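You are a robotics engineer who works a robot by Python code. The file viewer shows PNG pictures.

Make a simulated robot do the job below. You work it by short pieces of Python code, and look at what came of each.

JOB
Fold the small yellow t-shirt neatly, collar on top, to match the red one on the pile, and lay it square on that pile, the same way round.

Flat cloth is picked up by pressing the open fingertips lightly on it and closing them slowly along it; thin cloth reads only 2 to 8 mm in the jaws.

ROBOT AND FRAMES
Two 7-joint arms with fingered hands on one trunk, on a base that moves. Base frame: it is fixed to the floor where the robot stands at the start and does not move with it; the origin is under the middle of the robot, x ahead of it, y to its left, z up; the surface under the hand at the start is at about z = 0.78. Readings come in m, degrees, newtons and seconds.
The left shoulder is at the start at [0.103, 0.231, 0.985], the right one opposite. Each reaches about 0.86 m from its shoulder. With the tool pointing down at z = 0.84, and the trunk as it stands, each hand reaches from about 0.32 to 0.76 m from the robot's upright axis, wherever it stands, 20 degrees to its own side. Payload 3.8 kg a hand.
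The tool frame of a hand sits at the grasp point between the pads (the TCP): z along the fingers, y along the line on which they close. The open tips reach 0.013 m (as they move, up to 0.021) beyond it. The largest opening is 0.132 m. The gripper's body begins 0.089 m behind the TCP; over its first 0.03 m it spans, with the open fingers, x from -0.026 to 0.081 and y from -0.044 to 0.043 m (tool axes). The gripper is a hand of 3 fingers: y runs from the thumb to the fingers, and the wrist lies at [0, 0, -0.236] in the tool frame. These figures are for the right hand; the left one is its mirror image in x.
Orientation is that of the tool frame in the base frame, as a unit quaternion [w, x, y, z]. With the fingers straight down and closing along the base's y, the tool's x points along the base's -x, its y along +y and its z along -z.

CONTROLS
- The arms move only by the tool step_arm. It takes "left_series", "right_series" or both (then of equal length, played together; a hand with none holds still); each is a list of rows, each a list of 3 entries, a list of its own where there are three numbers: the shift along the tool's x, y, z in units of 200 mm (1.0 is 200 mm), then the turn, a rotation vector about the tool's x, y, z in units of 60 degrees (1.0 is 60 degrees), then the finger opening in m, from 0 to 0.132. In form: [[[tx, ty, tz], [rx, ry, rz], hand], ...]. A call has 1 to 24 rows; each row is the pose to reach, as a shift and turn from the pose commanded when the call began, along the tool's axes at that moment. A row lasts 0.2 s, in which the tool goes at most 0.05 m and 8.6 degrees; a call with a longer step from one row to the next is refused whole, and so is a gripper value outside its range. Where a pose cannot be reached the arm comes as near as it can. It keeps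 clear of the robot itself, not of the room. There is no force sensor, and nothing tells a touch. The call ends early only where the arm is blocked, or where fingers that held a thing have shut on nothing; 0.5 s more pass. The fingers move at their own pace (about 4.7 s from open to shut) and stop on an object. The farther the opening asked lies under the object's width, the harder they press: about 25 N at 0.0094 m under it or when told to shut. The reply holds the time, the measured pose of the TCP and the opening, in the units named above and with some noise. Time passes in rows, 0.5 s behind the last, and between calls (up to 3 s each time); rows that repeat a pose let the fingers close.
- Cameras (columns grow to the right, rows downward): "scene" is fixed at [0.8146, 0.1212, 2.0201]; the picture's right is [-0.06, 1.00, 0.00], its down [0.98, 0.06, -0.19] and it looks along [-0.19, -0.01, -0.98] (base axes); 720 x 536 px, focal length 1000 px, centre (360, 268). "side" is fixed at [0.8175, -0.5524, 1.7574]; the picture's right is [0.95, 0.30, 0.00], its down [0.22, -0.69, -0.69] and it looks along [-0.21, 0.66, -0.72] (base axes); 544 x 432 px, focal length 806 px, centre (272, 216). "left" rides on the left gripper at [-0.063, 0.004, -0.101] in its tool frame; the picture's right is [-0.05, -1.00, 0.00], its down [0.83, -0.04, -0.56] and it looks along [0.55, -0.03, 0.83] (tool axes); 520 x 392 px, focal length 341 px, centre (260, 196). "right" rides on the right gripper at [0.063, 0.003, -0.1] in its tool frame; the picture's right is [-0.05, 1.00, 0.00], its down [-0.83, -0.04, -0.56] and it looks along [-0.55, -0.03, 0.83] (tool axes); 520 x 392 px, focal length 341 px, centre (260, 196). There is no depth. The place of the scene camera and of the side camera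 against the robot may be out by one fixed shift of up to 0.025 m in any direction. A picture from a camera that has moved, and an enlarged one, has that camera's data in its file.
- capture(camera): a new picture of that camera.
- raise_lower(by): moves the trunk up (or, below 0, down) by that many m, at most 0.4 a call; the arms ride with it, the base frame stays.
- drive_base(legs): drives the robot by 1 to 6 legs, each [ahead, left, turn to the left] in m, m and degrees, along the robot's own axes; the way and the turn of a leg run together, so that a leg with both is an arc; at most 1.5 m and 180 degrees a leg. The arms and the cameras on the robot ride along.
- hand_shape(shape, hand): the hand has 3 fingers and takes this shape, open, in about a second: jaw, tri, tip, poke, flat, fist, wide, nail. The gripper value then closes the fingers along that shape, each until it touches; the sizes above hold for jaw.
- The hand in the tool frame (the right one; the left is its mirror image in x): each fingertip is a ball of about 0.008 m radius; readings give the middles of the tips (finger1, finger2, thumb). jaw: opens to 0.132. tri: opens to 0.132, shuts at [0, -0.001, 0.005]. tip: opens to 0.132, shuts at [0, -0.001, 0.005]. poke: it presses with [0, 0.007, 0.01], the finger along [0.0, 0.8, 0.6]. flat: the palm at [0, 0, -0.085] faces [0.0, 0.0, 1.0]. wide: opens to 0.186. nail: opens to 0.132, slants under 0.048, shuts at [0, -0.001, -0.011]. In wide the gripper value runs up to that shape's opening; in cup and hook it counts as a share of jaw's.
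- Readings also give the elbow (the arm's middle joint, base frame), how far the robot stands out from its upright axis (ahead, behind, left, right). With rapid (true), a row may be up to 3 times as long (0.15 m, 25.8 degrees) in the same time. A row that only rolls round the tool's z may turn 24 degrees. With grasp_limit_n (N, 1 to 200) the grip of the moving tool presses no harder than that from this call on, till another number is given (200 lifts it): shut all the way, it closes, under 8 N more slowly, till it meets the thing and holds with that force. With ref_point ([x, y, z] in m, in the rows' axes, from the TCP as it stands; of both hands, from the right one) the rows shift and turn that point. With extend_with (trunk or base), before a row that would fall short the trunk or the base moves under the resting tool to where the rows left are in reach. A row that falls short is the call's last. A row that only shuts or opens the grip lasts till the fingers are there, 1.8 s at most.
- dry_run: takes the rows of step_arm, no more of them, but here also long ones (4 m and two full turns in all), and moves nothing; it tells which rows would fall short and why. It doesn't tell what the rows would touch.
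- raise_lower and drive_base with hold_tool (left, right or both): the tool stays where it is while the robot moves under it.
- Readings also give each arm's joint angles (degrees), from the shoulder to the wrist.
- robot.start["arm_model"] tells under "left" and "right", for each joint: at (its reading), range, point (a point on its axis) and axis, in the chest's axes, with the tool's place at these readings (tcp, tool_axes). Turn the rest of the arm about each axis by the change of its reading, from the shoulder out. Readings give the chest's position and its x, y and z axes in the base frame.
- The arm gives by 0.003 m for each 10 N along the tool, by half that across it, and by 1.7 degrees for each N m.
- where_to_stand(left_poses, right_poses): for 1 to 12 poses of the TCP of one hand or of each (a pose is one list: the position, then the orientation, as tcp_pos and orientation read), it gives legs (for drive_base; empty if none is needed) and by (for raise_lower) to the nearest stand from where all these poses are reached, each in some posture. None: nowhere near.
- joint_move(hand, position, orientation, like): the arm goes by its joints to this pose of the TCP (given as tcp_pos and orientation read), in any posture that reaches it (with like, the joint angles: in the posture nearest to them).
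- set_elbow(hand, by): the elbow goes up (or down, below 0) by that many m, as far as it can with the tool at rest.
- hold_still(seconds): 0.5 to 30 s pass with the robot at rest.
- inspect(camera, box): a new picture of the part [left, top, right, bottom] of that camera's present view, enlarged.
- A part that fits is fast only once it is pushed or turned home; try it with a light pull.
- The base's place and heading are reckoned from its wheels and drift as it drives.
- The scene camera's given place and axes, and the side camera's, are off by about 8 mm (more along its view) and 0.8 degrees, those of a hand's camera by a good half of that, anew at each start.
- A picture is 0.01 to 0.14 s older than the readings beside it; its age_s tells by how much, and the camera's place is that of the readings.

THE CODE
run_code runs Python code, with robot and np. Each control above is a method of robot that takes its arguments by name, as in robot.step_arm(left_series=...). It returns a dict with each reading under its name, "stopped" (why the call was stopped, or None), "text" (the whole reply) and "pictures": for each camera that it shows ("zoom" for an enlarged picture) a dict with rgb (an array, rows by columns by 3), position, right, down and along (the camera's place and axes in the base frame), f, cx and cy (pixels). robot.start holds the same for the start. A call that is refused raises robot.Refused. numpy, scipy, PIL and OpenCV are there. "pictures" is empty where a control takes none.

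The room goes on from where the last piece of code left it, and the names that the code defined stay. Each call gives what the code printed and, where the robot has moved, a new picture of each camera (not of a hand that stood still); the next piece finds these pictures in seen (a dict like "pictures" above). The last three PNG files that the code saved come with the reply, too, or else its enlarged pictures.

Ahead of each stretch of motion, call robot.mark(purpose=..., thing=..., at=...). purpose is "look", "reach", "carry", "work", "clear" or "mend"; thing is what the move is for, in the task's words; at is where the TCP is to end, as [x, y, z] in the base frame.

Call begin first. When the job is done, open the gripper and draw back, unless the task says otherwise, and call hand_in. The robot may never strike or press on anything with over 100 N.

Request:
begin()

```text
The code runs in /workdir/runs/start0.
t: 0.0
left_tcp_pos: [0.4773, 0.3504, 1.0376]
left_orientation: [0.004, 0.003, 1.0, 0.001]
left_width: 0.1318
left_shape: jaw
left_fingertips: [[-0.0115, 0.0739, 0.0053], [0.0124, 0.0736, 0.0052], [0.0003, -0.0753, 0.0034]]
left_joint angles: [167.8, 89.6, -99.7, 88.4, -63.1, 114.9, -55.2]
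left_elbow: [0.245, 0.4801, 1.1349]
right_tcp_pos: [0.5115, -0.1021, 1.096]
right_orientation: [-0.002, 0.0, 1.0, -0.004]
right_width: 0.1318
right_shape: jaw
right_fingertips: [[0.0119, 0.0735, 0.0054], [-0.0119, 0.0738, 0.0046], [-0.0002, -0.0742, 0.0038]]
right_joint angles: [164.3, 51.7, -87.6, 66.0, 124.0, -115.0, -35.1]
right_elbow: [0.3409, -0.302, 1.1932]
trunk travel left (down, up): [-0.262, 0.219]
robot x, y, heading: [0.0024, -0.0003, 0.1]
stands out: [0.56, 0.3, 0.55, 0.37]
chest position: [0.0613, -0.0, 0.9669]
chest axes: [[0.8226, 0.0, -0.5686], [0.0, 1.0, 0.0], [0.5686, 0.0, 0.8226]]
at 0 s; pictures: scene, right, left, side
```

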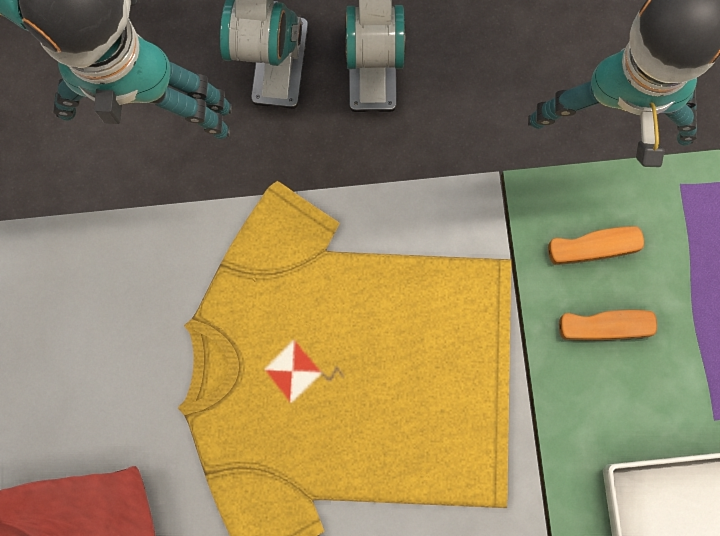

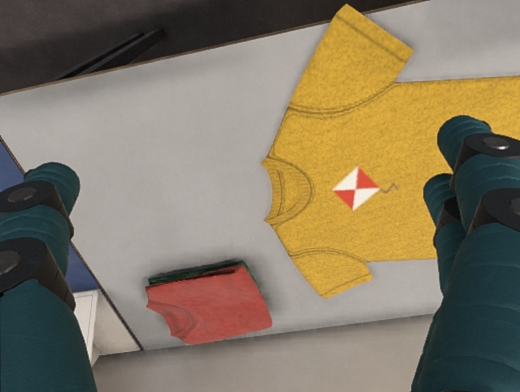

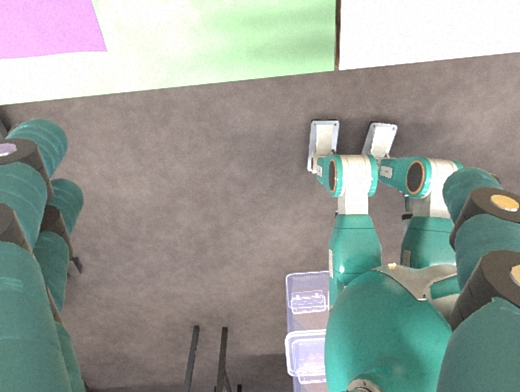

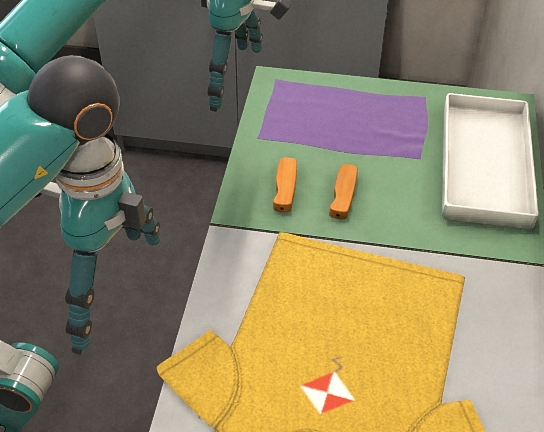

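```python
import numpy as np, cv2, json
from PIL import Image
S=robot.start
print(S.keys())
for k,p in S['pictures'].items():
    print(k,{a:(np.round(b,4).tolist() if a!='rgb' else b.shape) for a,b in p.items()})
print(S['arm_model'])
print(S['text'])
def ray(p,u,v):
    d=np.array(p['along'])+np.array(p['right'])*(u-p['cx'])/p['f']+np.array(p['down'])*(v-p['cy'])/p['f']
    return np.array(p['position']),d
def onz(p,u,v,z=0.78):
    o,d=ray(p,u,v); return o+d*(z-o[2])/d[2]
def proj(p,X):
    d=np.array(X)-np.array(p['position']); a=d@np.array(p['along'])
    return np.array([p['cx']+p['f']*(d@np.array(p['right']))/a,p['cy']+p['f']*(d@np.array(p['down']))/a])
def save(p,name,s=2):
    im=Image.fromarray(np.asarray(p['rgb']).astype(np.uint8)); im=im.resize((int(im.width*s),int(im.height*s)),Image.BICUBIC); im.save(name)
P0=S['pictures']
save(P0['scene'],'a.png',2); save(P0['right'],'b.png',3); save(P0['side'],'c.png',2)
```

```text
dict_keys(['stopped', 'text', 't', 'left_tcp_pos', 'left_orientation', 'left_width', 'left_shape', 'left_fingertips', 'left_joint angles', 'left_elbow', 'right_tcp_pos', 'right_orientation', 'right_width', 'right_shape', 'right_fingertips', 'right_joint angles', 'right_elbow', 'trunk travel left (down, up)', 'robot x, y, heading', 'stands out', 'chest position', 'chest axes', 'pictures', 'arm_model'])
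scene {'position': [0.8146, 0.1212, 2.0201], 'right': [-0.063, 0.998, 0.0], 'down': [0.9799, 0.0618, -0.1896], 'along': [-0.1892, -0.0119, -0.9819], 'f': 1000.2, 'cx': 360.0, 'cy': 268.0, 'age_s': 0.039, 'rgb': (536, 720, 3)}
right {'position': [0.4494, -0.0978, 1.1968], 'right': [0.054, 0.9985, -0.0084], 'down': [0.8327, -0.0404, 0.5522], 'along': [0.5511, -0.0367, -0.8337], 'f': 341.2, 'cx': 260.0, 'cy': 196.0, 'age_s': 0.033, 'rgb': (392, 520, 3)}
left {'position': [0.5388, 0.3537, 1.1388], 'right': [0.046, -0.999, -0.0006], 'down': [-0.8354, -0.0388, 0.5481], 'along': [-0.5476, -0.0248, -0.8363], 'f': 341.2, 'cx': 260.0, 'cy': 196.0, 'age_s': 0.053, 'rgb': (392, 520, 3)}
side {'position': [0.8175, -0.5524, 1.7574], 'right': [0.9533, 0.3022, 0.0], 'down': [0.2189, -0.6904, -0.6895], 'along': [-0.2083, 0.6573, -0.7243], 'f': 806.1, 'cx': 272.0, 'cy': 216.0, 'age_s': 0.023, 'rgb': (432, 544, 3)}
{'left': {'at': [167.76, 89.61, -99.65, 88.42, -63.07, 114.93, -55.16], 'range': [[-66.0, 170.0], [-23.0, 147.0], [-147.0, 147.0], [2.0, 144.0], [-164.0, 164.0], [-115.0, 115.0], [-172.0, 172.0]], 'point': [[0.02, 0.1739, 0.0], [0.0243, 0.231, 0.0385], [0.0305, 0.3106, 0.093], [0.0557, 0.4804, 0.2426], [0.092, 0.4554, 0.3321], [0.1659, 0.3497, 0.488], [0.1975, 0.3498, 0.4431]], 'axis': [[0.0, -0.9553, -0.2955], [-0.9773, -0.0627, 0.2025], [-0.064, -0.8235, -0.5637], [0.9295, 0.1563, -0.334], [-0.3648, 0.5224, -0.7708], [0.4691, 0.8182, 0.3325], [-0.5756, -0.0023, 0.8177]], 'slides': [False, False, False, False, False, False, False], 'tcp': [0.3019, 0.3502, 0.2948], 'tool_axes': [[-0.8177, 0.0045, -0.5756], [0.0023, 1.0, 0.0045], [0.5756, 0.0023, -0.8177]]}, 'right': {'at': [164.25, 51.73, -87.56, 65.99, 123.95, -115.03, -35.12], 'range': [[-66.0, 170.0], [-23.0, 147.0], [-147.0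, 147.0], [2.0, 144.0], [-164.0, 164.0], [-115.0, 115.0], [-172.0, 172.0]], 'point': [[0.02, -0.1739, 0.0], [0.0255, -0.2311, 0.0382], [0.0472, -0.2608, 0.1277], [0.1009, -0.302, 0.345], [0.1241, -0.251, 0.4275], [0.1633, -0.1005, 0.557], [0.1944, -0.1009, 0.5116]], 'axis': [[0.0, -0.9553, 0.2955], [0.9625, -0.0802, -0.2592], [0.2235, -0.3073, 0.925], [-0.9682, 0.0397, 0.2472], [0.1939, 0.7435, 0.64], [0.6721, -0.5759, 0.4655], [0.5655, -0.0066, -0.8247]], 'slides': [False, False, False, False, False, False, False], 'tcp': [0.297, -0.1021, 0.3621], 'tool_axes': [[-0.8247, 0.0007, -0.5655], [0.0043, 1.0, -0.005], [0.5655, -0.0066, -0.8247]]}}
t: 0.0
left_tcp_pos: [0.4773, 0.3504, 1.0376]
left_orientation: [0.004, 0.003, 1.0, 0.001]
left_width: 0.1318
left_shape: jaw
left_fingertips: [[-0.0115, 0.0739, 0.0053], [0.0124, 0.0736, 0.0052], [0.0003, -0.0753, 0.0034]]
left_joint angles: [167.8, 89.6, -99.7, 88.4, -63.1, 114.9, -55.2]
left_elbow: [0.245, 0.4801, 1.1349]
right_tcp_pos: [0.5115, -0.1021, 1.096]
right_orientation: [-0.002, 0.0, 1.0, -0.004]
right_width: 0.1318
right_shape: jaw
right_fingertips: [[0.0119, 0.0735, 0.0054], [-0.0119, 0.0738, 0.0046], [-0.0002, -0.0742, 0.0038]]
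right_joint angles: [164.3, 51.7, -87.6, 66.0, 124.0, -115.0, -35.1]
right_elbow: [0.3409, -0.302, 1.1932]
trunk travel left (down, up): [-0.262, 0.219]
robot x, y, heading: [0.0024, -0.0003, 0.1]
stands out: [0.56, 0.3, 0.55, 0.37]
chest position: [0.0613, -0.0, 0.9669]
chest axes: [[0.8226, 0.0, -0.5686], [0.0, 1.0, 0.0], [0.5686, 0.0, 0.8226]]
at 0 s; pictures: a.png, b.png, c.png
```

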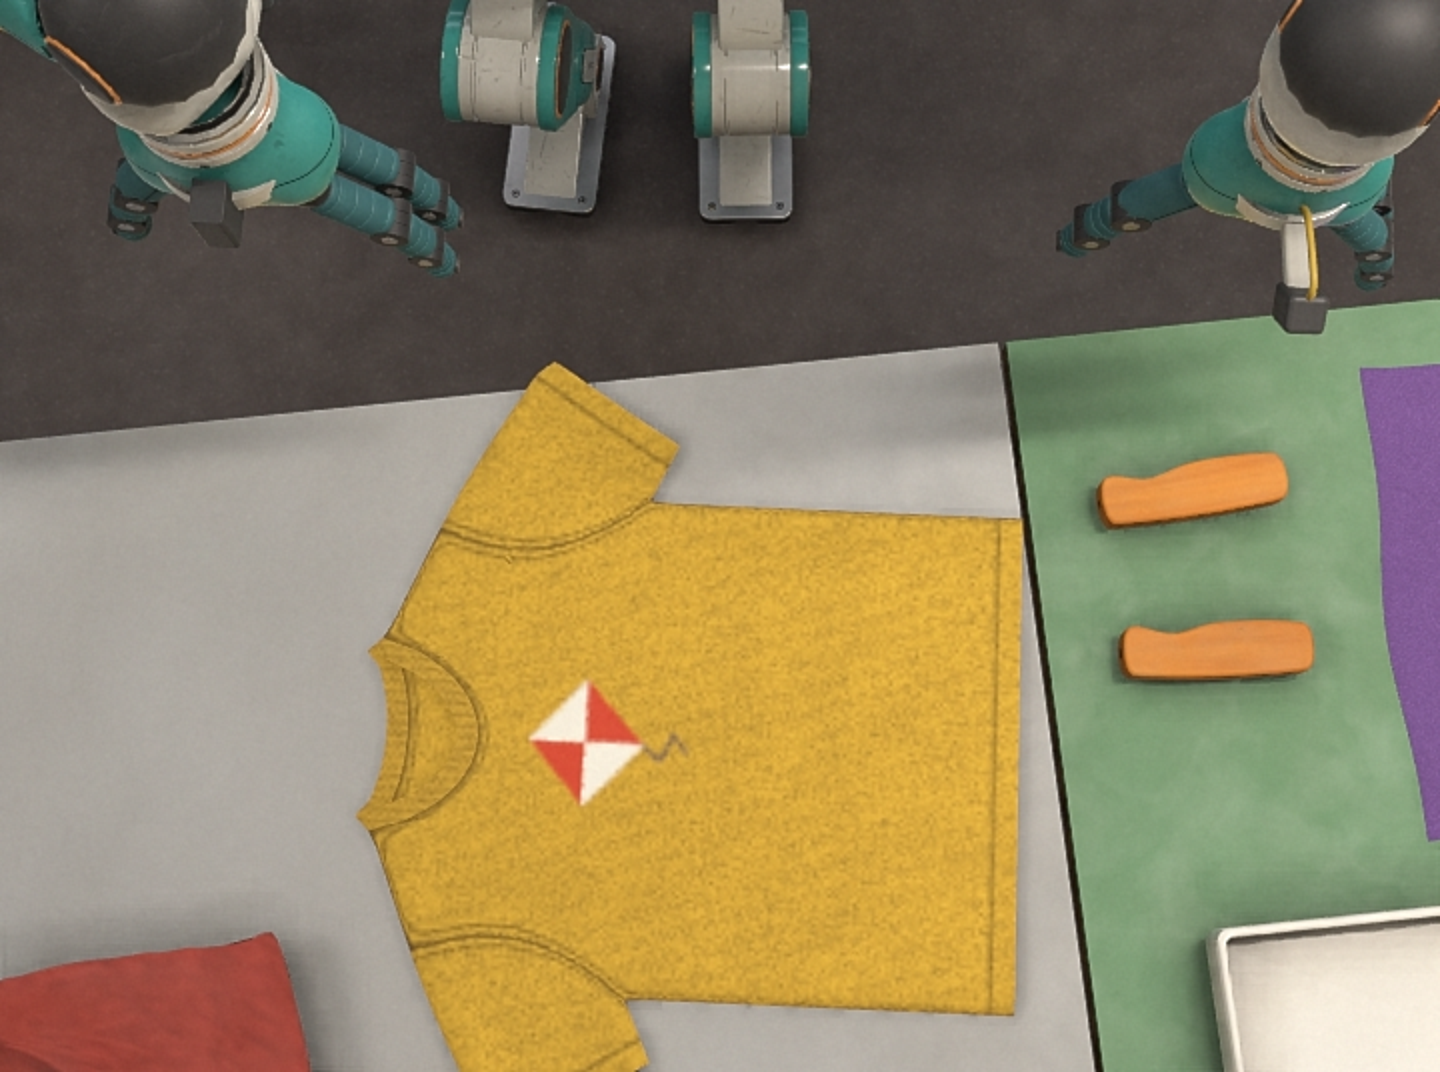

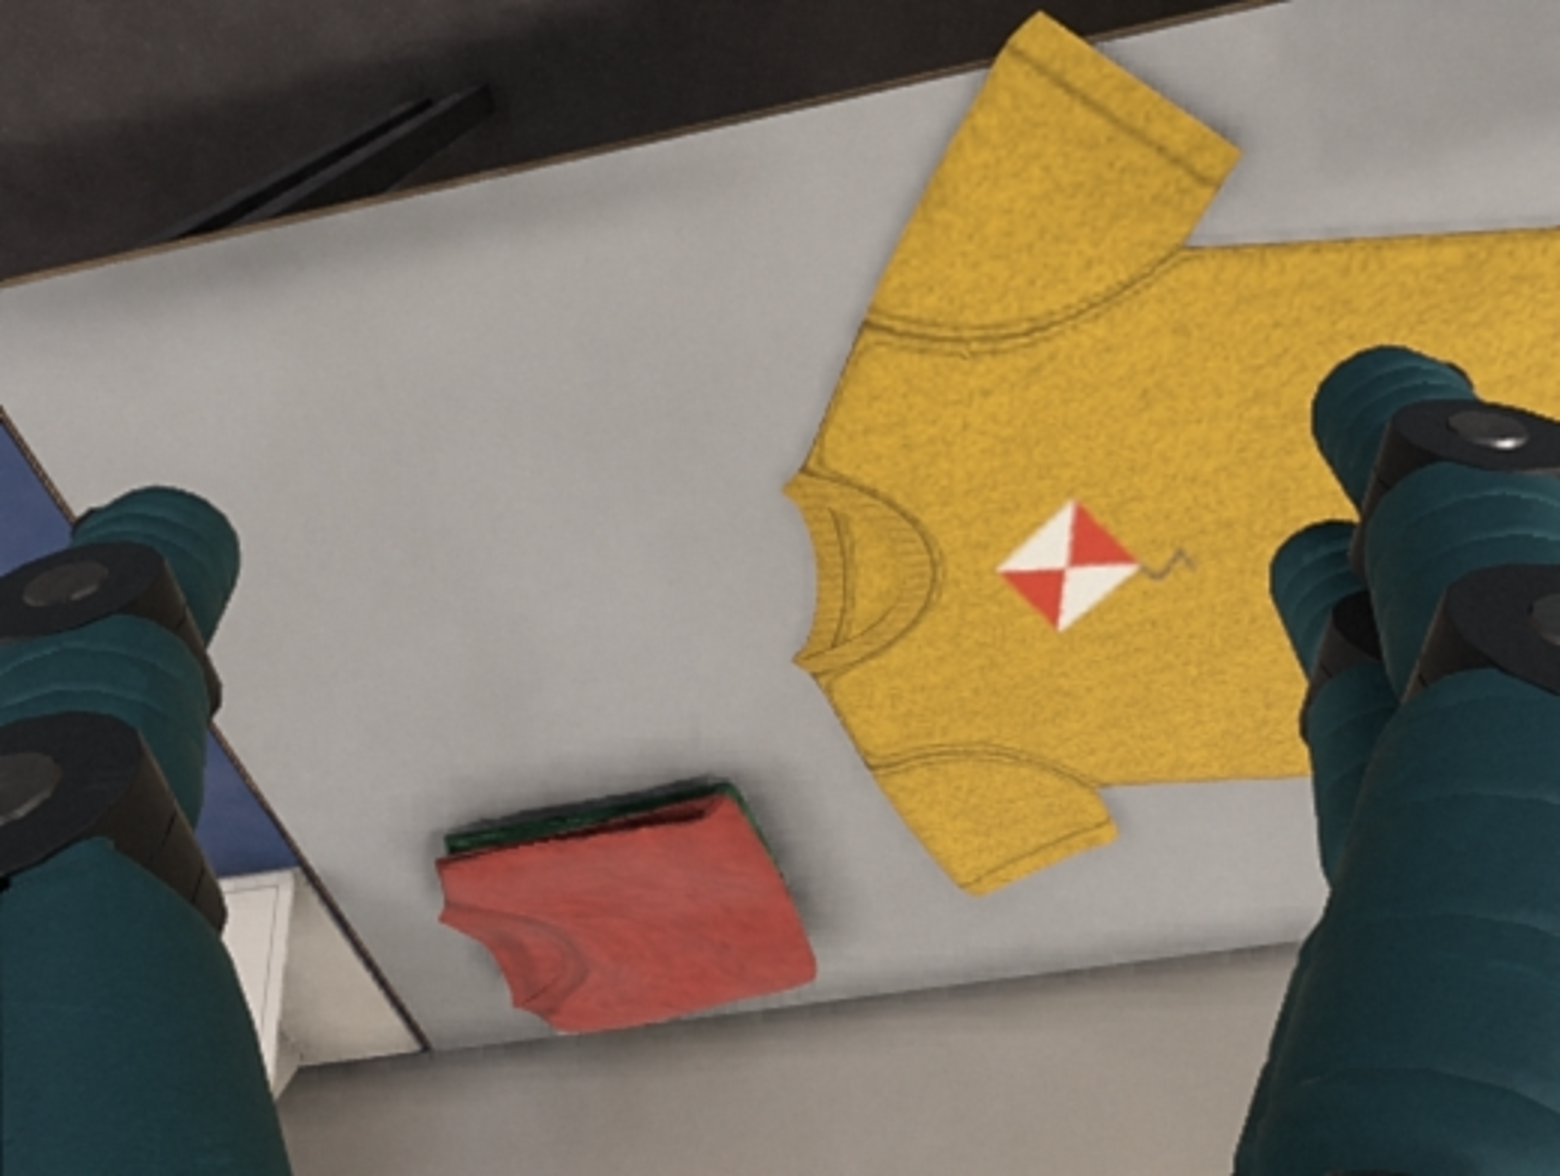

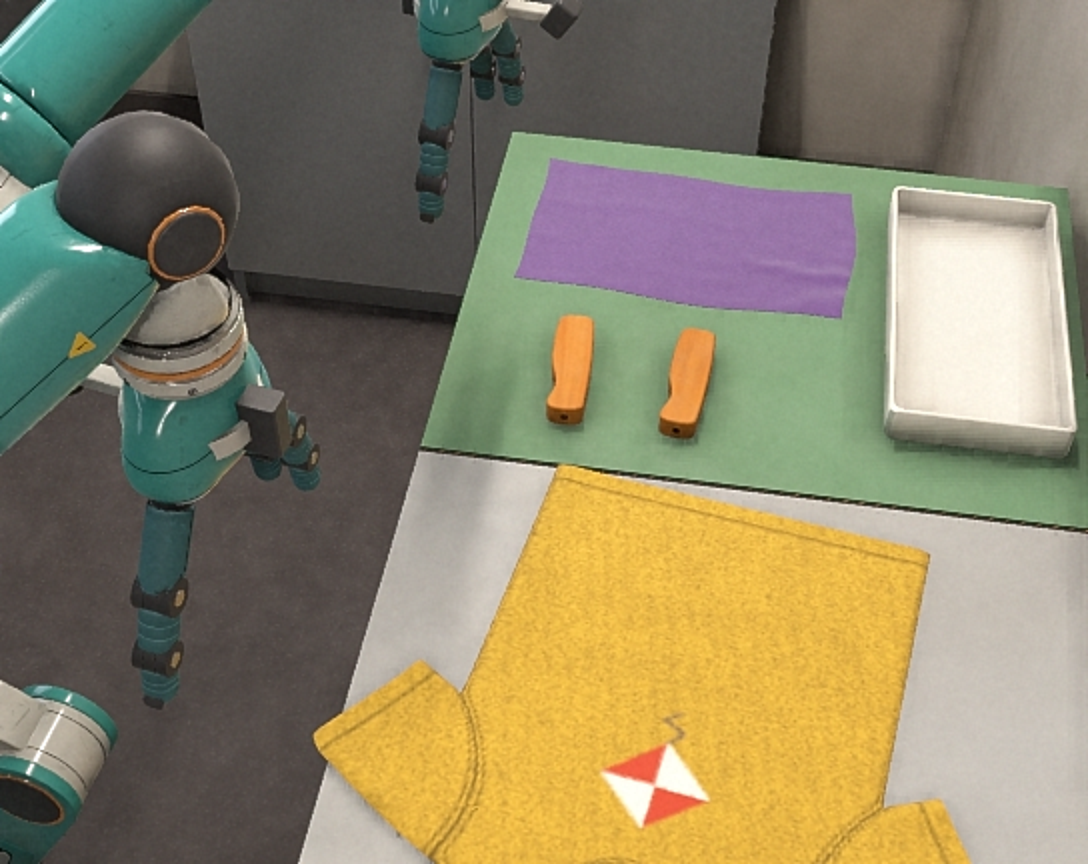

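```python
r=robot.inspect(camera='right',box=[130,240,290,360]); Zr=r['pictures']['zoom']
print({a:(np.round(b,4).tolist() if a!='rgb' else b.shape) for a,b in Zr.items()})
save(Zr,'a.png',2)
def topview(p,z=0.78,x0=0.3,x1=1.2,y0=-0.7,y1=0.5,res=0.001,grid=True):
    # image: columns = +y , rows = +x (like scene camera)
    xs=np.arange(x0,x1,res); ys=np.arange(y0,y1,res)
    Y,X=np.meshgrid(ys,xs)
    D=np.stack([X,Y,np.full_like(X,z)],-1)-np.array(p['position'])
    a=D@np.array(p['along'])
    u=p['cx']+p['f']*(D@np.array(p['right']))/a; v=p['cy']+p['f']*(D@np.array(p['down']))/a
    u[a<=0]=-10
    im=cv2.remap(np.asarray(p['rgb']).astype(np.uint8),(u-0.5).astype(np.float32),(v-0.5).astype(np.float32),cv2.INTER_CUBIC)
    im=np.ascontiguousarray(im)
    if grid:
        ov=im.copy()
        for x in np.arange(np.ceil(x0/0.05)*0.05,x1,0.05):
            r_=int(round((x-x0)/res)); cv2.line(ov,(0,r_),(im.shape[1],r_),(0,255,255),1)
        for y in np.arange(np.ceil(y0/0.05)*0.05,y1,0.05):
            c_=int(round((y-y0)/res)); cv2.line(ov,(c_,0),(c_,im.shape[0]),(0,255,255),1)
        im=cv2.addWeighted(ov,0.3,im,0.7,0)
        for x in np.arange(np.ceil(x0/0.05)*0.05,x1,0.05):
            cv2.putText(im,'%.2f'%x,(2,int(round((x-x0)/res))-2),0,0.4,(255,255,255),1)
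        for y in np.arange(np.ceil(y0/0.05)*0.05,y1,0.05):
            cv2.putText(im,'%.2f'%y,(int(round((y-y0)/res))+2,12),0,0.4,(255,255,255),1)
    return im
Image.fromarray(topview(P0['scene'])).save('b.png')
Image.fromarray(topview(P0['right'])).save('c.png')
```

```text
{'position': [0.4494, -0.0978, 1.1968], 'right': [0.054, 0.9985, -0.0084], 'down': [0.8327, -0.0404, 0.5522], 'along': [0.5511, -0.0367, -0.8337], 'f': 1108.8, 'cx': 422.5, 'cy': -142.0, 'age_s': 0.033, 'rgb': (392, 520, 3)}
at 0 s; pictures: a.png, b.png, c.png
```

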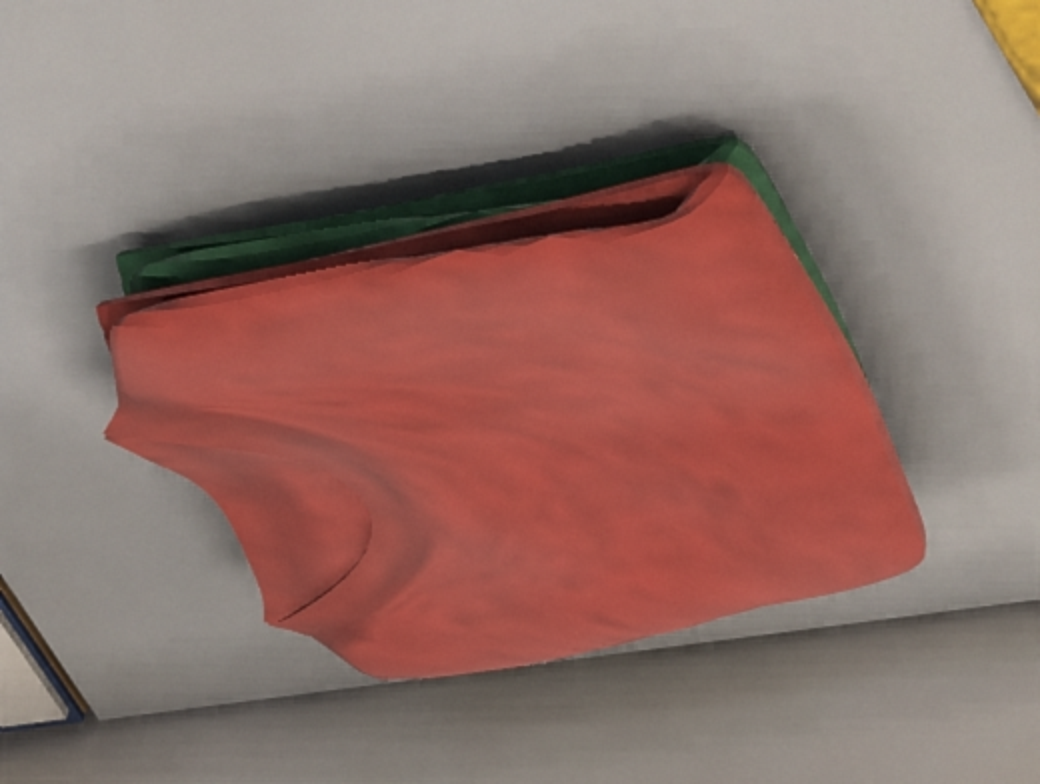

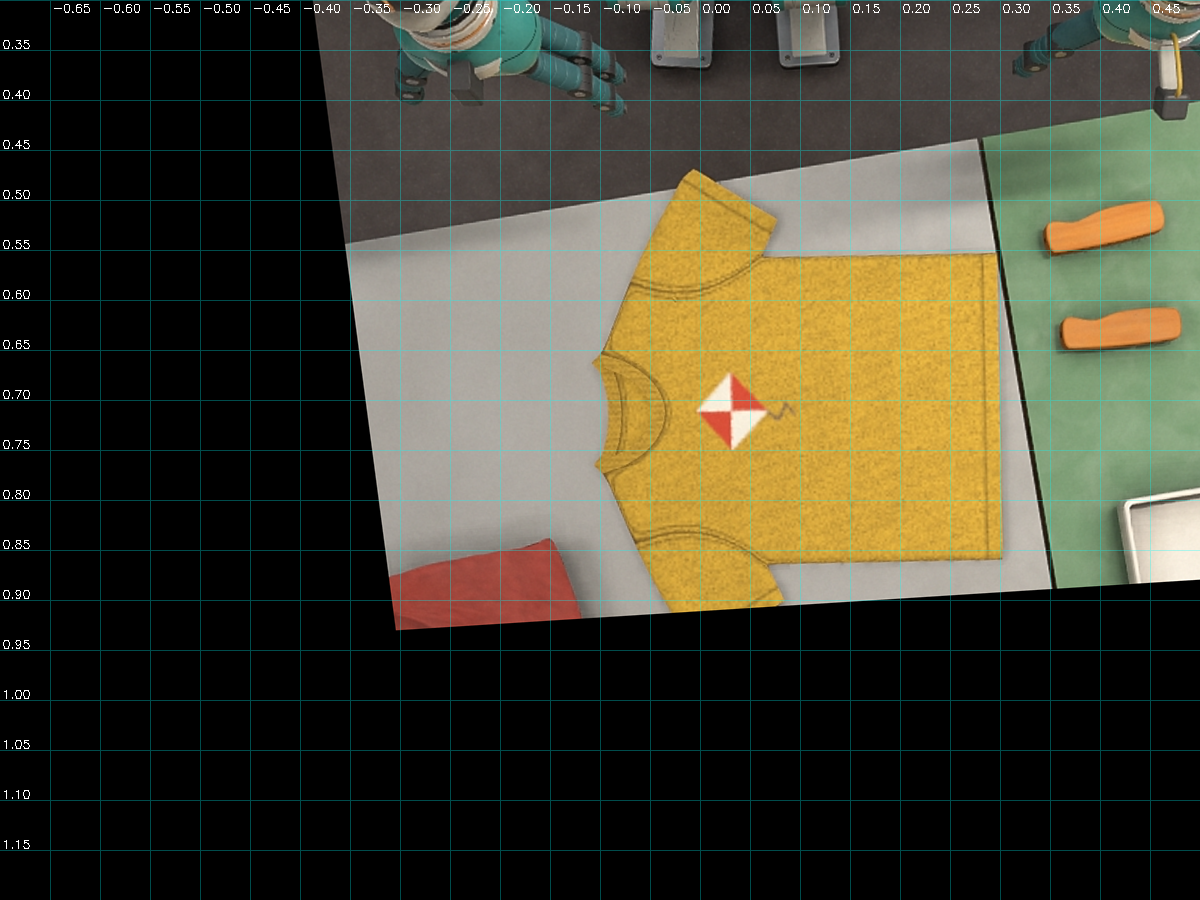

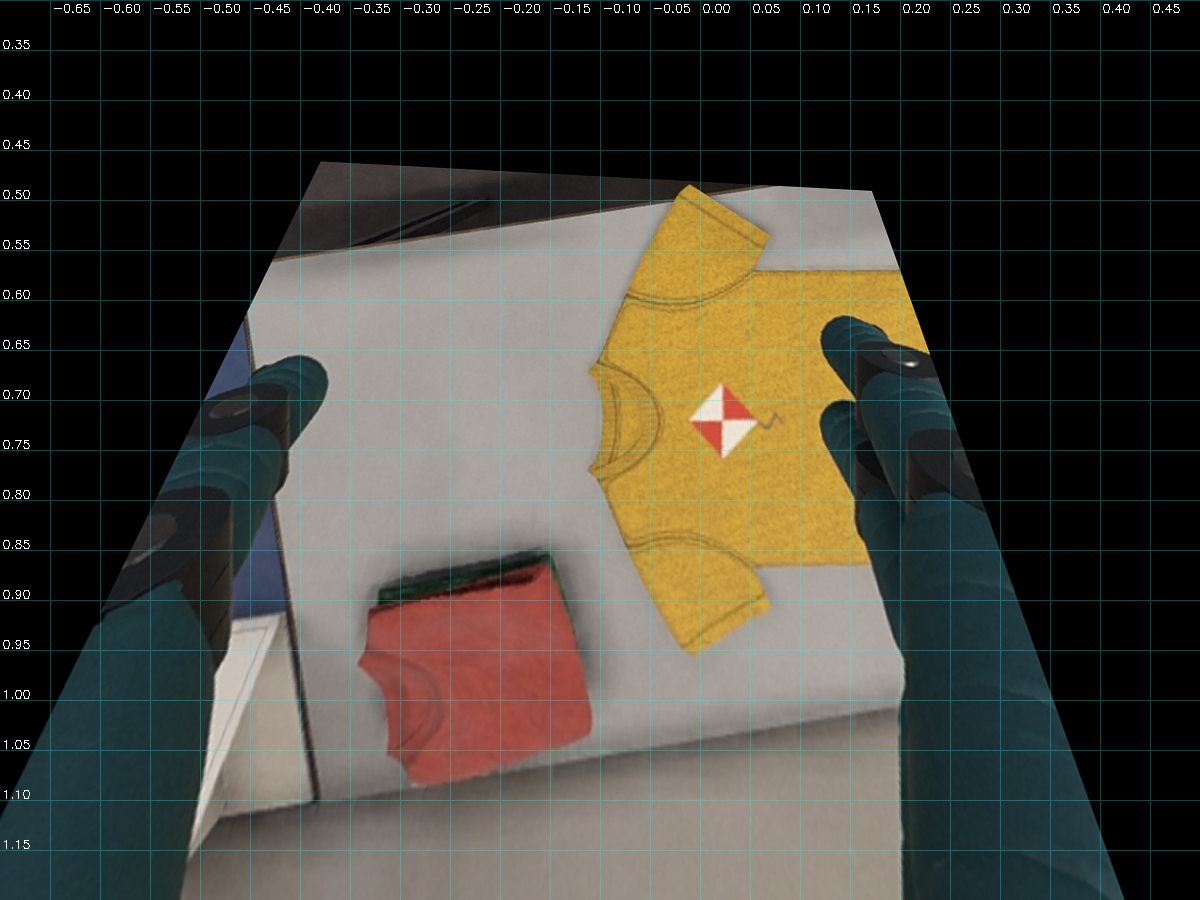

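```python
import os; print(os.cpu_count())
a=robot.inspect(camera='scene',box=[160,300,360,450])['pictures']['zoom']; save(a,'a.png',1.6)
b=robot.inspect(camera='left',box=[260,100,520,392])['pictures']['zoom']; save(b,'b.png',2.2)
c=robot.inspect(camera='right',box=[0,0,200,150])['pictures']['zoom']; save(c,'c.png',2)
for q in (a,b,c): print({k:(np.round(v,4).tolist() if k!='rgb' else v.shape) for k,v in q.items()})
```

```text
2
{'position': [0.8146, 0.1212, 2.0201], 'right': [-0.063, 0.998, 0.0], 'down': [0.9799, 0.0618, -0.1896], 'along': [-0.1892, -0.0119, -0.9819], 'f': 3574.0, 'cx': 717.3, 'cy': -114.3, 'age_s': 0.039, 'rgb': (536, 720, 3)}
{'position': [0.5388, 0.3537, 1.1388], 'right': [0.046, -0.999, -0.0006], 'down': [-0.8354, -0.0388, 0.5481], 'along': [-0.5476, -0.0248, -0.8363], 'f': 458.0, 'cx': 171.0, 'cy': 128.9, 'age_s': 0.053, 'rgb': (392, 520, 3)}
{'position': [0.4494, -0.0978, 1.1968], 'right': [0.054, 0.9985, -0.0084], 'down': [0.8327, -0.0404, 0.5522], 'along': [0.5511, -0.0367, -0.8337], 'f': 887.1, 'cx': 676.0, 'cy': 509.6, 'age_s': 0.033, 'rgb': (392, 520, 3)}
at 0 s; pictures: a.png, b.png, c.png
```

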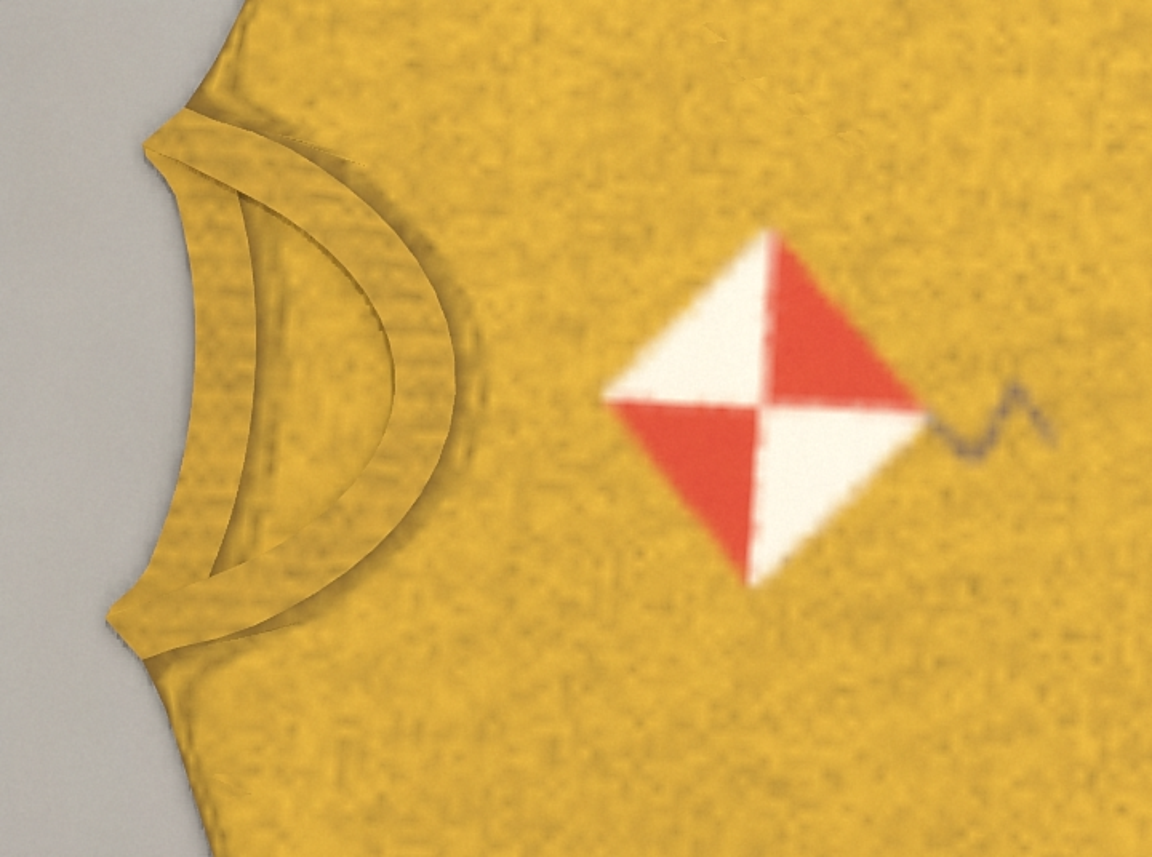

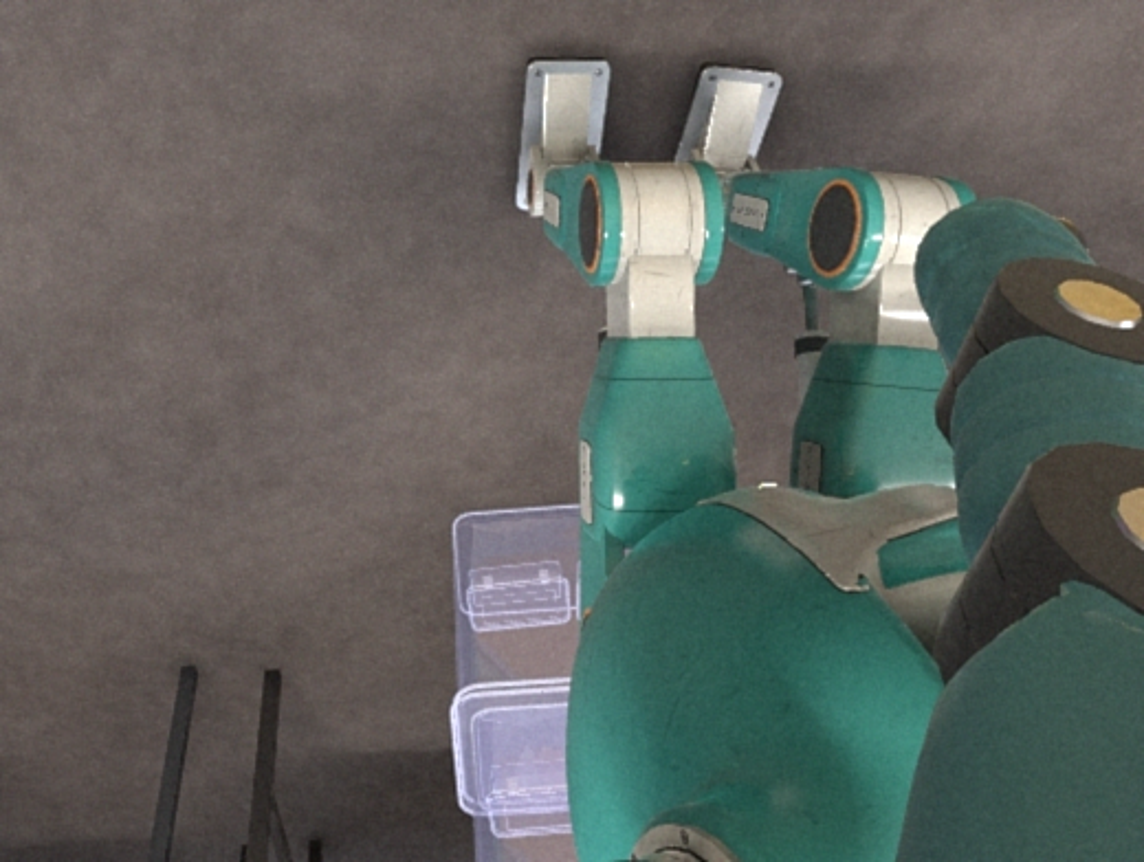

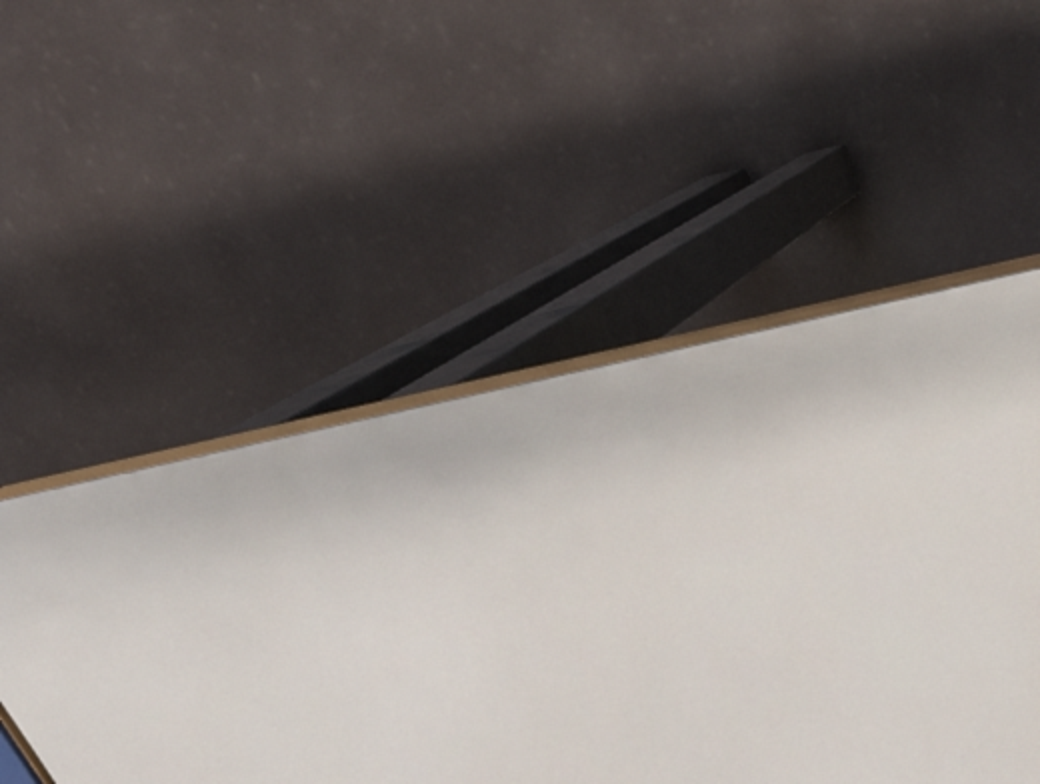

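```python
from scipy.optimize import least_squares
from scipy.spatial.transform import Rotation as Rot
def q2R(q): return Rot.from_quat([q[1],q[2],q[3],q[0]]).as_matrix()
def R2q(R):
    q=Rot.from_matrix(R).as_quat(); return [float(q[3]),float(q[0]),float(q[1]),float(q[2])]
obs={'scene':{k:np.array(v)/2 for k,v in dict(kc=(585,742),kn=(589,680),kf=(581,805),kt=(529,738),kh=(644,746),cn=(369,652),cf=(358,817),an=(654,503),af=(627,999),son=(554,362),sin=(679,447),hn=(1022,520),hf=(1013,1015),sif=(648,1063),shn=(442,530),shf=(413,948),tc=(999,343)).items()},
'right':{k:np.array(v)/3 for k,v in dict(kc=(1066,568),kn=(1074,499),kf=(1059,632),kt=(996,570),kh=(1141,567),cn=(783,488),cf=(793,660),an=(1188,247),af=(1104,787),son=(1039,11),sin=(1242,152),sif=(1118,837),sof=(976,897),shn=(863,323),shf=(873,772)).items()},
'side':{k:np.array(v)/2 for k,v in dict(kc=(655,787),kn=(600,772),kf=(710,800),kt=(643,828),kh=(668,743),an=(465,692),af=(884,806),son=(313,740),sin=(421,660),hn=(559,464),hf=(930,554),sif=(941,800),tc=(418,452)).items()},
'left':{'tc':np.array([339.5,70])}}
def tips(r,h):
    R=q2R(r[h+'_orientation']); return np.array(r[h+'_tcp_pos'])+np.array(r[h+'_fingertips'])@R.T
TR,TL=tips(S,'right'),tips(S,'left')
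for cam in ('scene','side'):
    print(cam,[np.round(proj(P0[cam],t)*2).tolist() for t in list(TR)+list(TL)])
zs=[robot.inspect(camera='scene',box=[30,60,250,160])['pictures']['zoom'],robot.inspect(camera='scene',box=[510,70,720,170])['pictures']['zoom'],robot.inspect(camera='side',box=[30,190,200,370])['pictures']['zoom']]
for z,n in zip(zs,'abc'):
    im=np.ascontiguousarray(np.asarray(z['rgb']).astype(np.uint8))
    for t in list(TR)+list(TL):
        u=proj(z,t); cv2.circle(im,(int(u[0]),int(u[1])),3,(255,0,0),-1); print(n,np.round(u*1.5))
    save({'rgb':im},n+'.png',1.5)
```

```text
scene [[454.0, 245.0], [450.0, 292.0], [148.0, 249.0], [1349.0, 316.0], [1348.0, 272.0], [1060.0, 274.0]]
side [[283.0, 484.0], [323.0, 493.0], [182.0, 700.0], [521.0, 111.0], [491.0, 105.0], [438.0, 224.0]]
a [967. 464.]
a [957. 578.]
a [216. 473.]
a [3163.  639.]
a [3162.  530.]
a [2453.  535.]
b [-1456.   416.]
b [-1466.   535.]
b [-2243.   425.]
b [845. 598.]
b [844. 484.]
b [102. 490.]
c [503. 188.]
c [575. 203.]
c [322. 576.]
c [ 932. -485.]
c [ 878. -495.]
c [ 782. -281.]
at 0 s; pictures: a.png, b.png, c.png
```

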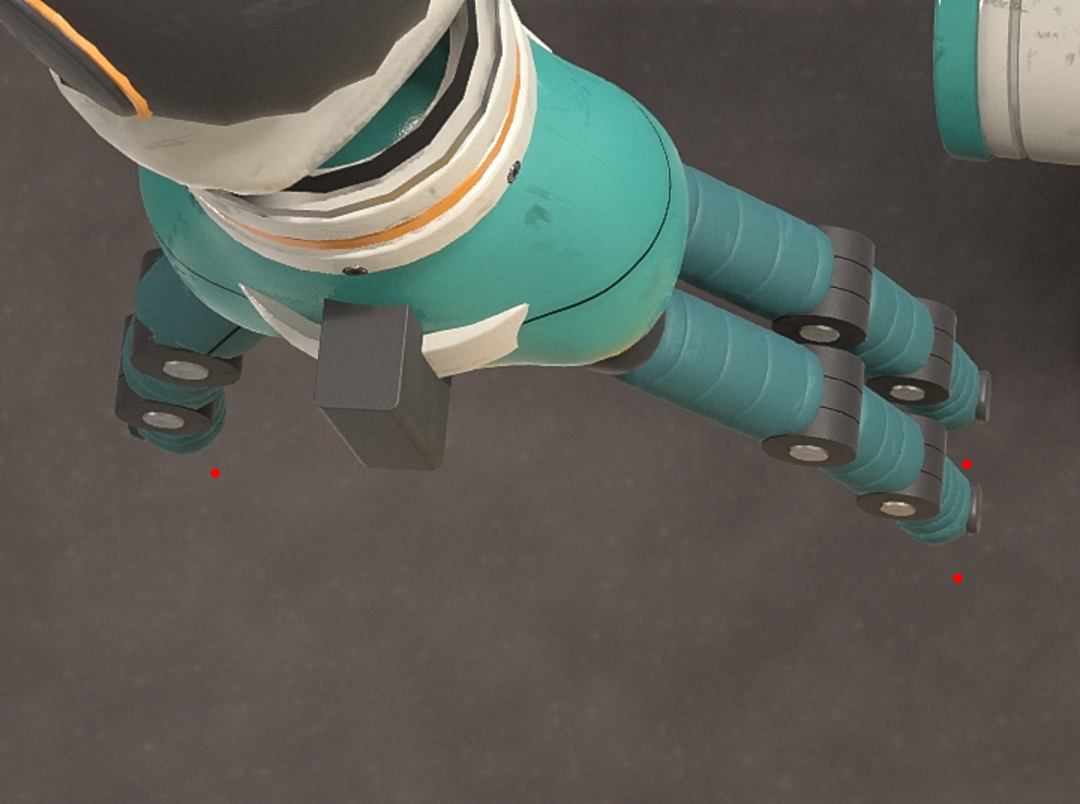

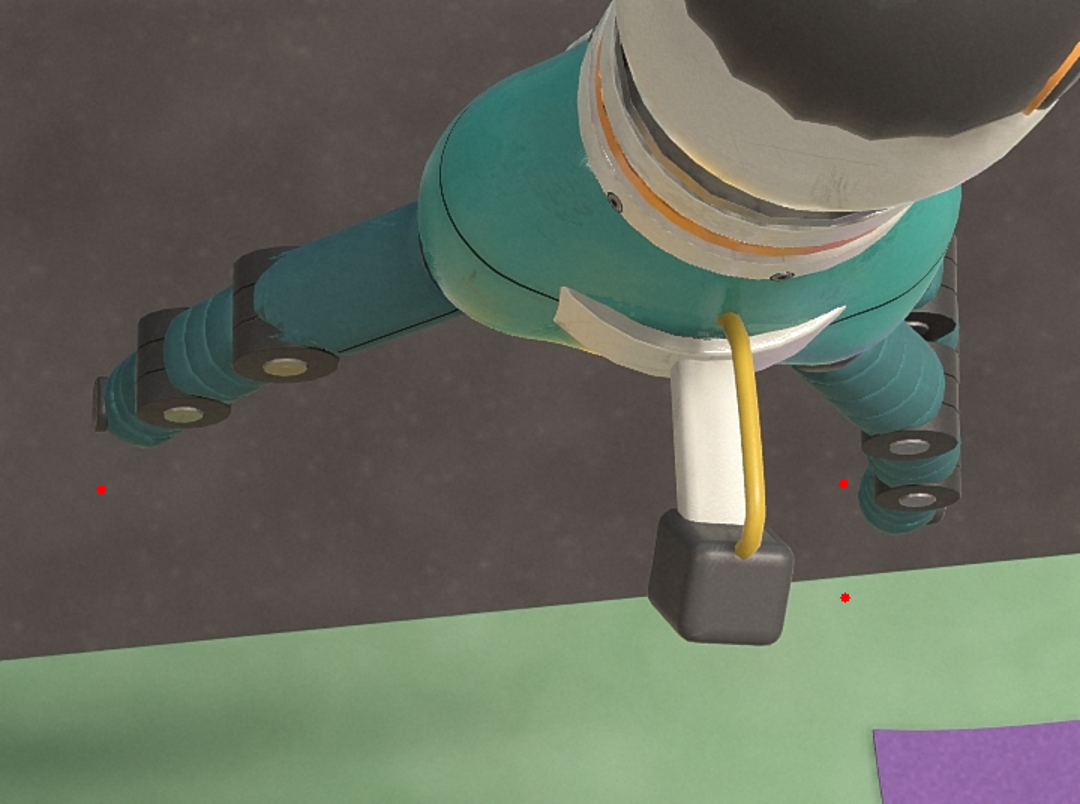

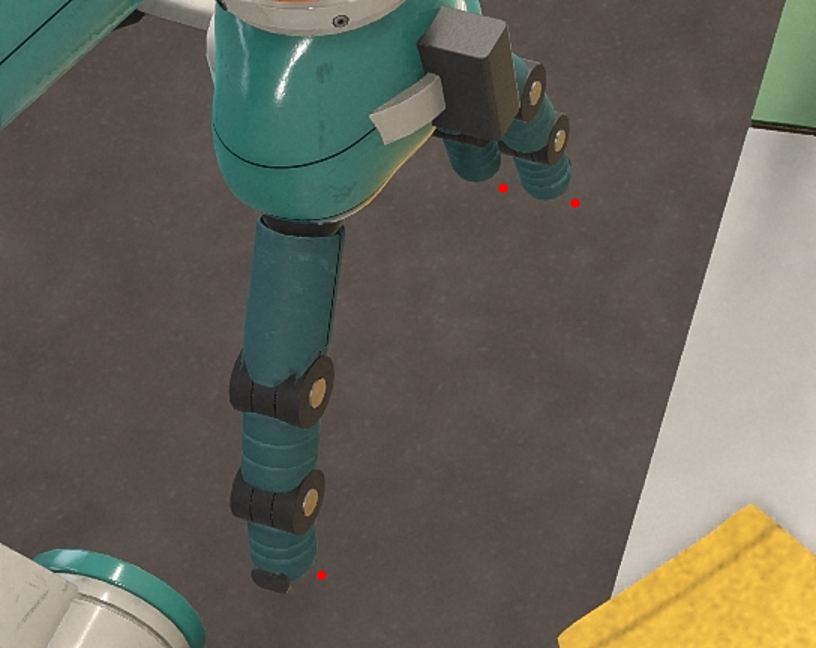

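```python
def unzoom(z,p,u,v): return np.array([p['cx']+(u-z['cx'])*p['f']/z['f'],p['cy']+(v-z['cy'])*p['f']/z['f']])
known=[('scene',TR[0],unzoom(zs[0],P0['scene'],943/1.5,393/1.5),'R'),('scene',TR[1],unzoom(zs[0],P0['scene'],935/1.5,507/1.5),'R'),('scene',TR[2],unzoom(zs[0],P0['scene'],183/1.5,415/1.5),'R'),
('scene',TL[0],unzoom(zs[1],P0['scene'],897/1.5,495/1.5),'L'),('scene',TL[2],unzoom(zs[1],P0['scene'],143/1.5,409/1.5),'L'),
('side',TR[0],unzoom(zs[2],P0['side'],472/1.5,155/1.5),'R'),('side',TR[1],unzoom(zs[2],P0['side'],545/1.5,173/1.5),'R'),('side',TR[2],unzoom(zs[2],P0['side'],283/1.5,553/1.5),'R'),
('side',TL[0],np.array([513,95])/2,'L'),('side',TL[1],np.array([485,90])/2,'L'),('side',TL[2],np.array([430,209])/2,'L')]
def adj(p,dp,dr):
    q=dict(p); R=Rot.from_rotvec(dr).as_matrix()
    q['position']=np.array(p['position'])+dp
    for k in('right','down','along'): q[k]=R@np.array(p[k])
    return q
names=sorted({k for c in obs for k in obs[c]}); cams=['scene','side','right','left']
def unpack(x):
    sh=x[:3]; C={}
    for i,c in enumerate(cams):
        dp=x[3+6*i:6+6*i].copy()+(sh if i<2 else x[27+3*(i-2):30+3*(i-2)]); C[c]=adj(P0[c],dp,x[6+6*i:9+6*i])
    z=x[33]; pts={n:np.array([x[34+2*i],x[35+2*i],z-(0.003 if n=='tc' else 0)]) for i,n in enumerate(names)}
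    return C,pts
def res(x):
    C,pts=unpack(x); r=[x[:3]/0.013]
    for i in range(4):
        r+= [x[3+6*i:6+6*i]/(0.005 if i<2 else 0.003), x[6+6*i:9+6*i]/np.radians(0.5 if i<2 else 0.3)]
    r.append(x[27:33]/0.0025); r.append([(x[33]-0.783)/0.01])
    for c in obs:
        for n,u in obs[c].items(): r.append((proj(C[c],pts[n])-u)/0.6)
    for c,X,u,h in known: r.append((proj(C[c],X+(x[27:30] if h=='R' else x[30:33]))-u)/1.0)
    return np.concatenate(r)
x0=np.zeros(34+2*len(names)); x0[33]=0.783
for i,n in enumerate(names):
    c=[c for c in cams if n in obs[c]][0]; x0[34+2*i:36+2*i]=onz(P0[c],*obs[c][n])[:2]
sol=least_squares(res,x0,x_scale=0.01); C0,pts=unpack(sol.x)
cov=np.linalg.inv(sol.jac.T@sol.jac)
print('cost',sol.cost,'z',sol.x[33],np.sqrt(cov[33,33])); print(np.round(sol.x[:33].reshape(-1,3),4))
for n in names: print(n,np.round(pts[n],4))
X0=sol.x.copy()
def fixcam(p,name):
    i=cams.index(name); return adj(p,X0[3+6*i:6+6*i]+X0[:3],X0[6+6*i:9+6*i])
# pile corner triangulation
def tri(L):
    A=np.zeros((3,3));b=np.zeros(3)
    for p,u,v in L:
        o,d=ray(p,u,v); d=d/np.linalg.norm(d); M=np.eye(3)-np.outer(d,d); A+=M;b+=M@o
    return np.linalg.solve(A,b)
Zrc=adj(Zr,np.array(C0['right']['position'])-np.array(Zr['position']),X0[18:21])
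print('pile corner',tri([(C0['scene'],272/2,933/2),(Zrc,728/2,165/2)]))
print('pile edge',tri([(C0['scene'],228/2,943/2),(Zrc,680/2,215/2)]))
print('knee',tri([(C0['scene'],752/2,135/2),(C0['left'],*unzoom(b,P0['left'],655/2.2,165/2.2))]))
zp=pts['kc'][2]+0.035
Image.fromarray(topview(Zrc,zp,0.75,1.1,-0.42,-0.05,0.0004)).save('a.png')
Image.fromarray(topview(C0['scene'],zp,0.75,1.1,-0.42,-0.05,0.0004)).save('b.png')
```

```text
cost 37.56493734601971 z 0.7839864713790013 0.002856672556280151
[[ 0.0042  0.0022 -0.0155]
 [ 0.0016  0.0001 -0.0049]
 [-0.0083 -0.0031 -0.0139]
 [-0.001   0.0002  0.0026]
 [-0.0003 -0.0038 -0.    ]
 [ 0.0001  0.0036  0.0037]
 [ 0.004   0.0006  0.002 ]
 [-0.0023 -0.0009  0.0007]
 [-0.0012  0.0027 -0.0004]
 [-0.0002 -0.0025  0.0022]
 [ 0.0001  0.0024 -0.0017]]
af [0.8711 0.0605 0.784 ]
an [0.5709 0.0596 0.784 ]
cf [ 0.772  -0.1082  0.784 ]
cn [ 0.6717 -0.1091  0.784 ]
hf [0.8695 0.2886 0.784 ]
hn [0.5709 0.2885 0.784 ]
kc [0.7209 0.0261 0.784 ]
kf [0.7589 0.0266 0.784 ]
kh [0.7213 0.0621 0.784 ]
kn [0.6827 0.026  0.784 ]
kt [ 0.7206 -0.0075  0.784 ]
shf [ 0.8487 -0.0683  0.784 ]
shn [ 0.5944 -0.0709  0.784 ]
sif [0.9078 0.075  0.784 ]
sin [0.5344 0.074  0.784 ]
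sof [ 0.9581 -0.0049  0.784 ]
son [ 0.4837 -0.0083  0.784 ]
tc [0.4569 0.2712 0.781 ]
pile corner [ 0.84313899 -0.14819949  0.80592947]
pile edge [ 0.84937903 -0.1650773   0.81786758]
knee [0.16424996 0.10453335 0.37937572]
at 0 s; pictures: a.png, b.png
```

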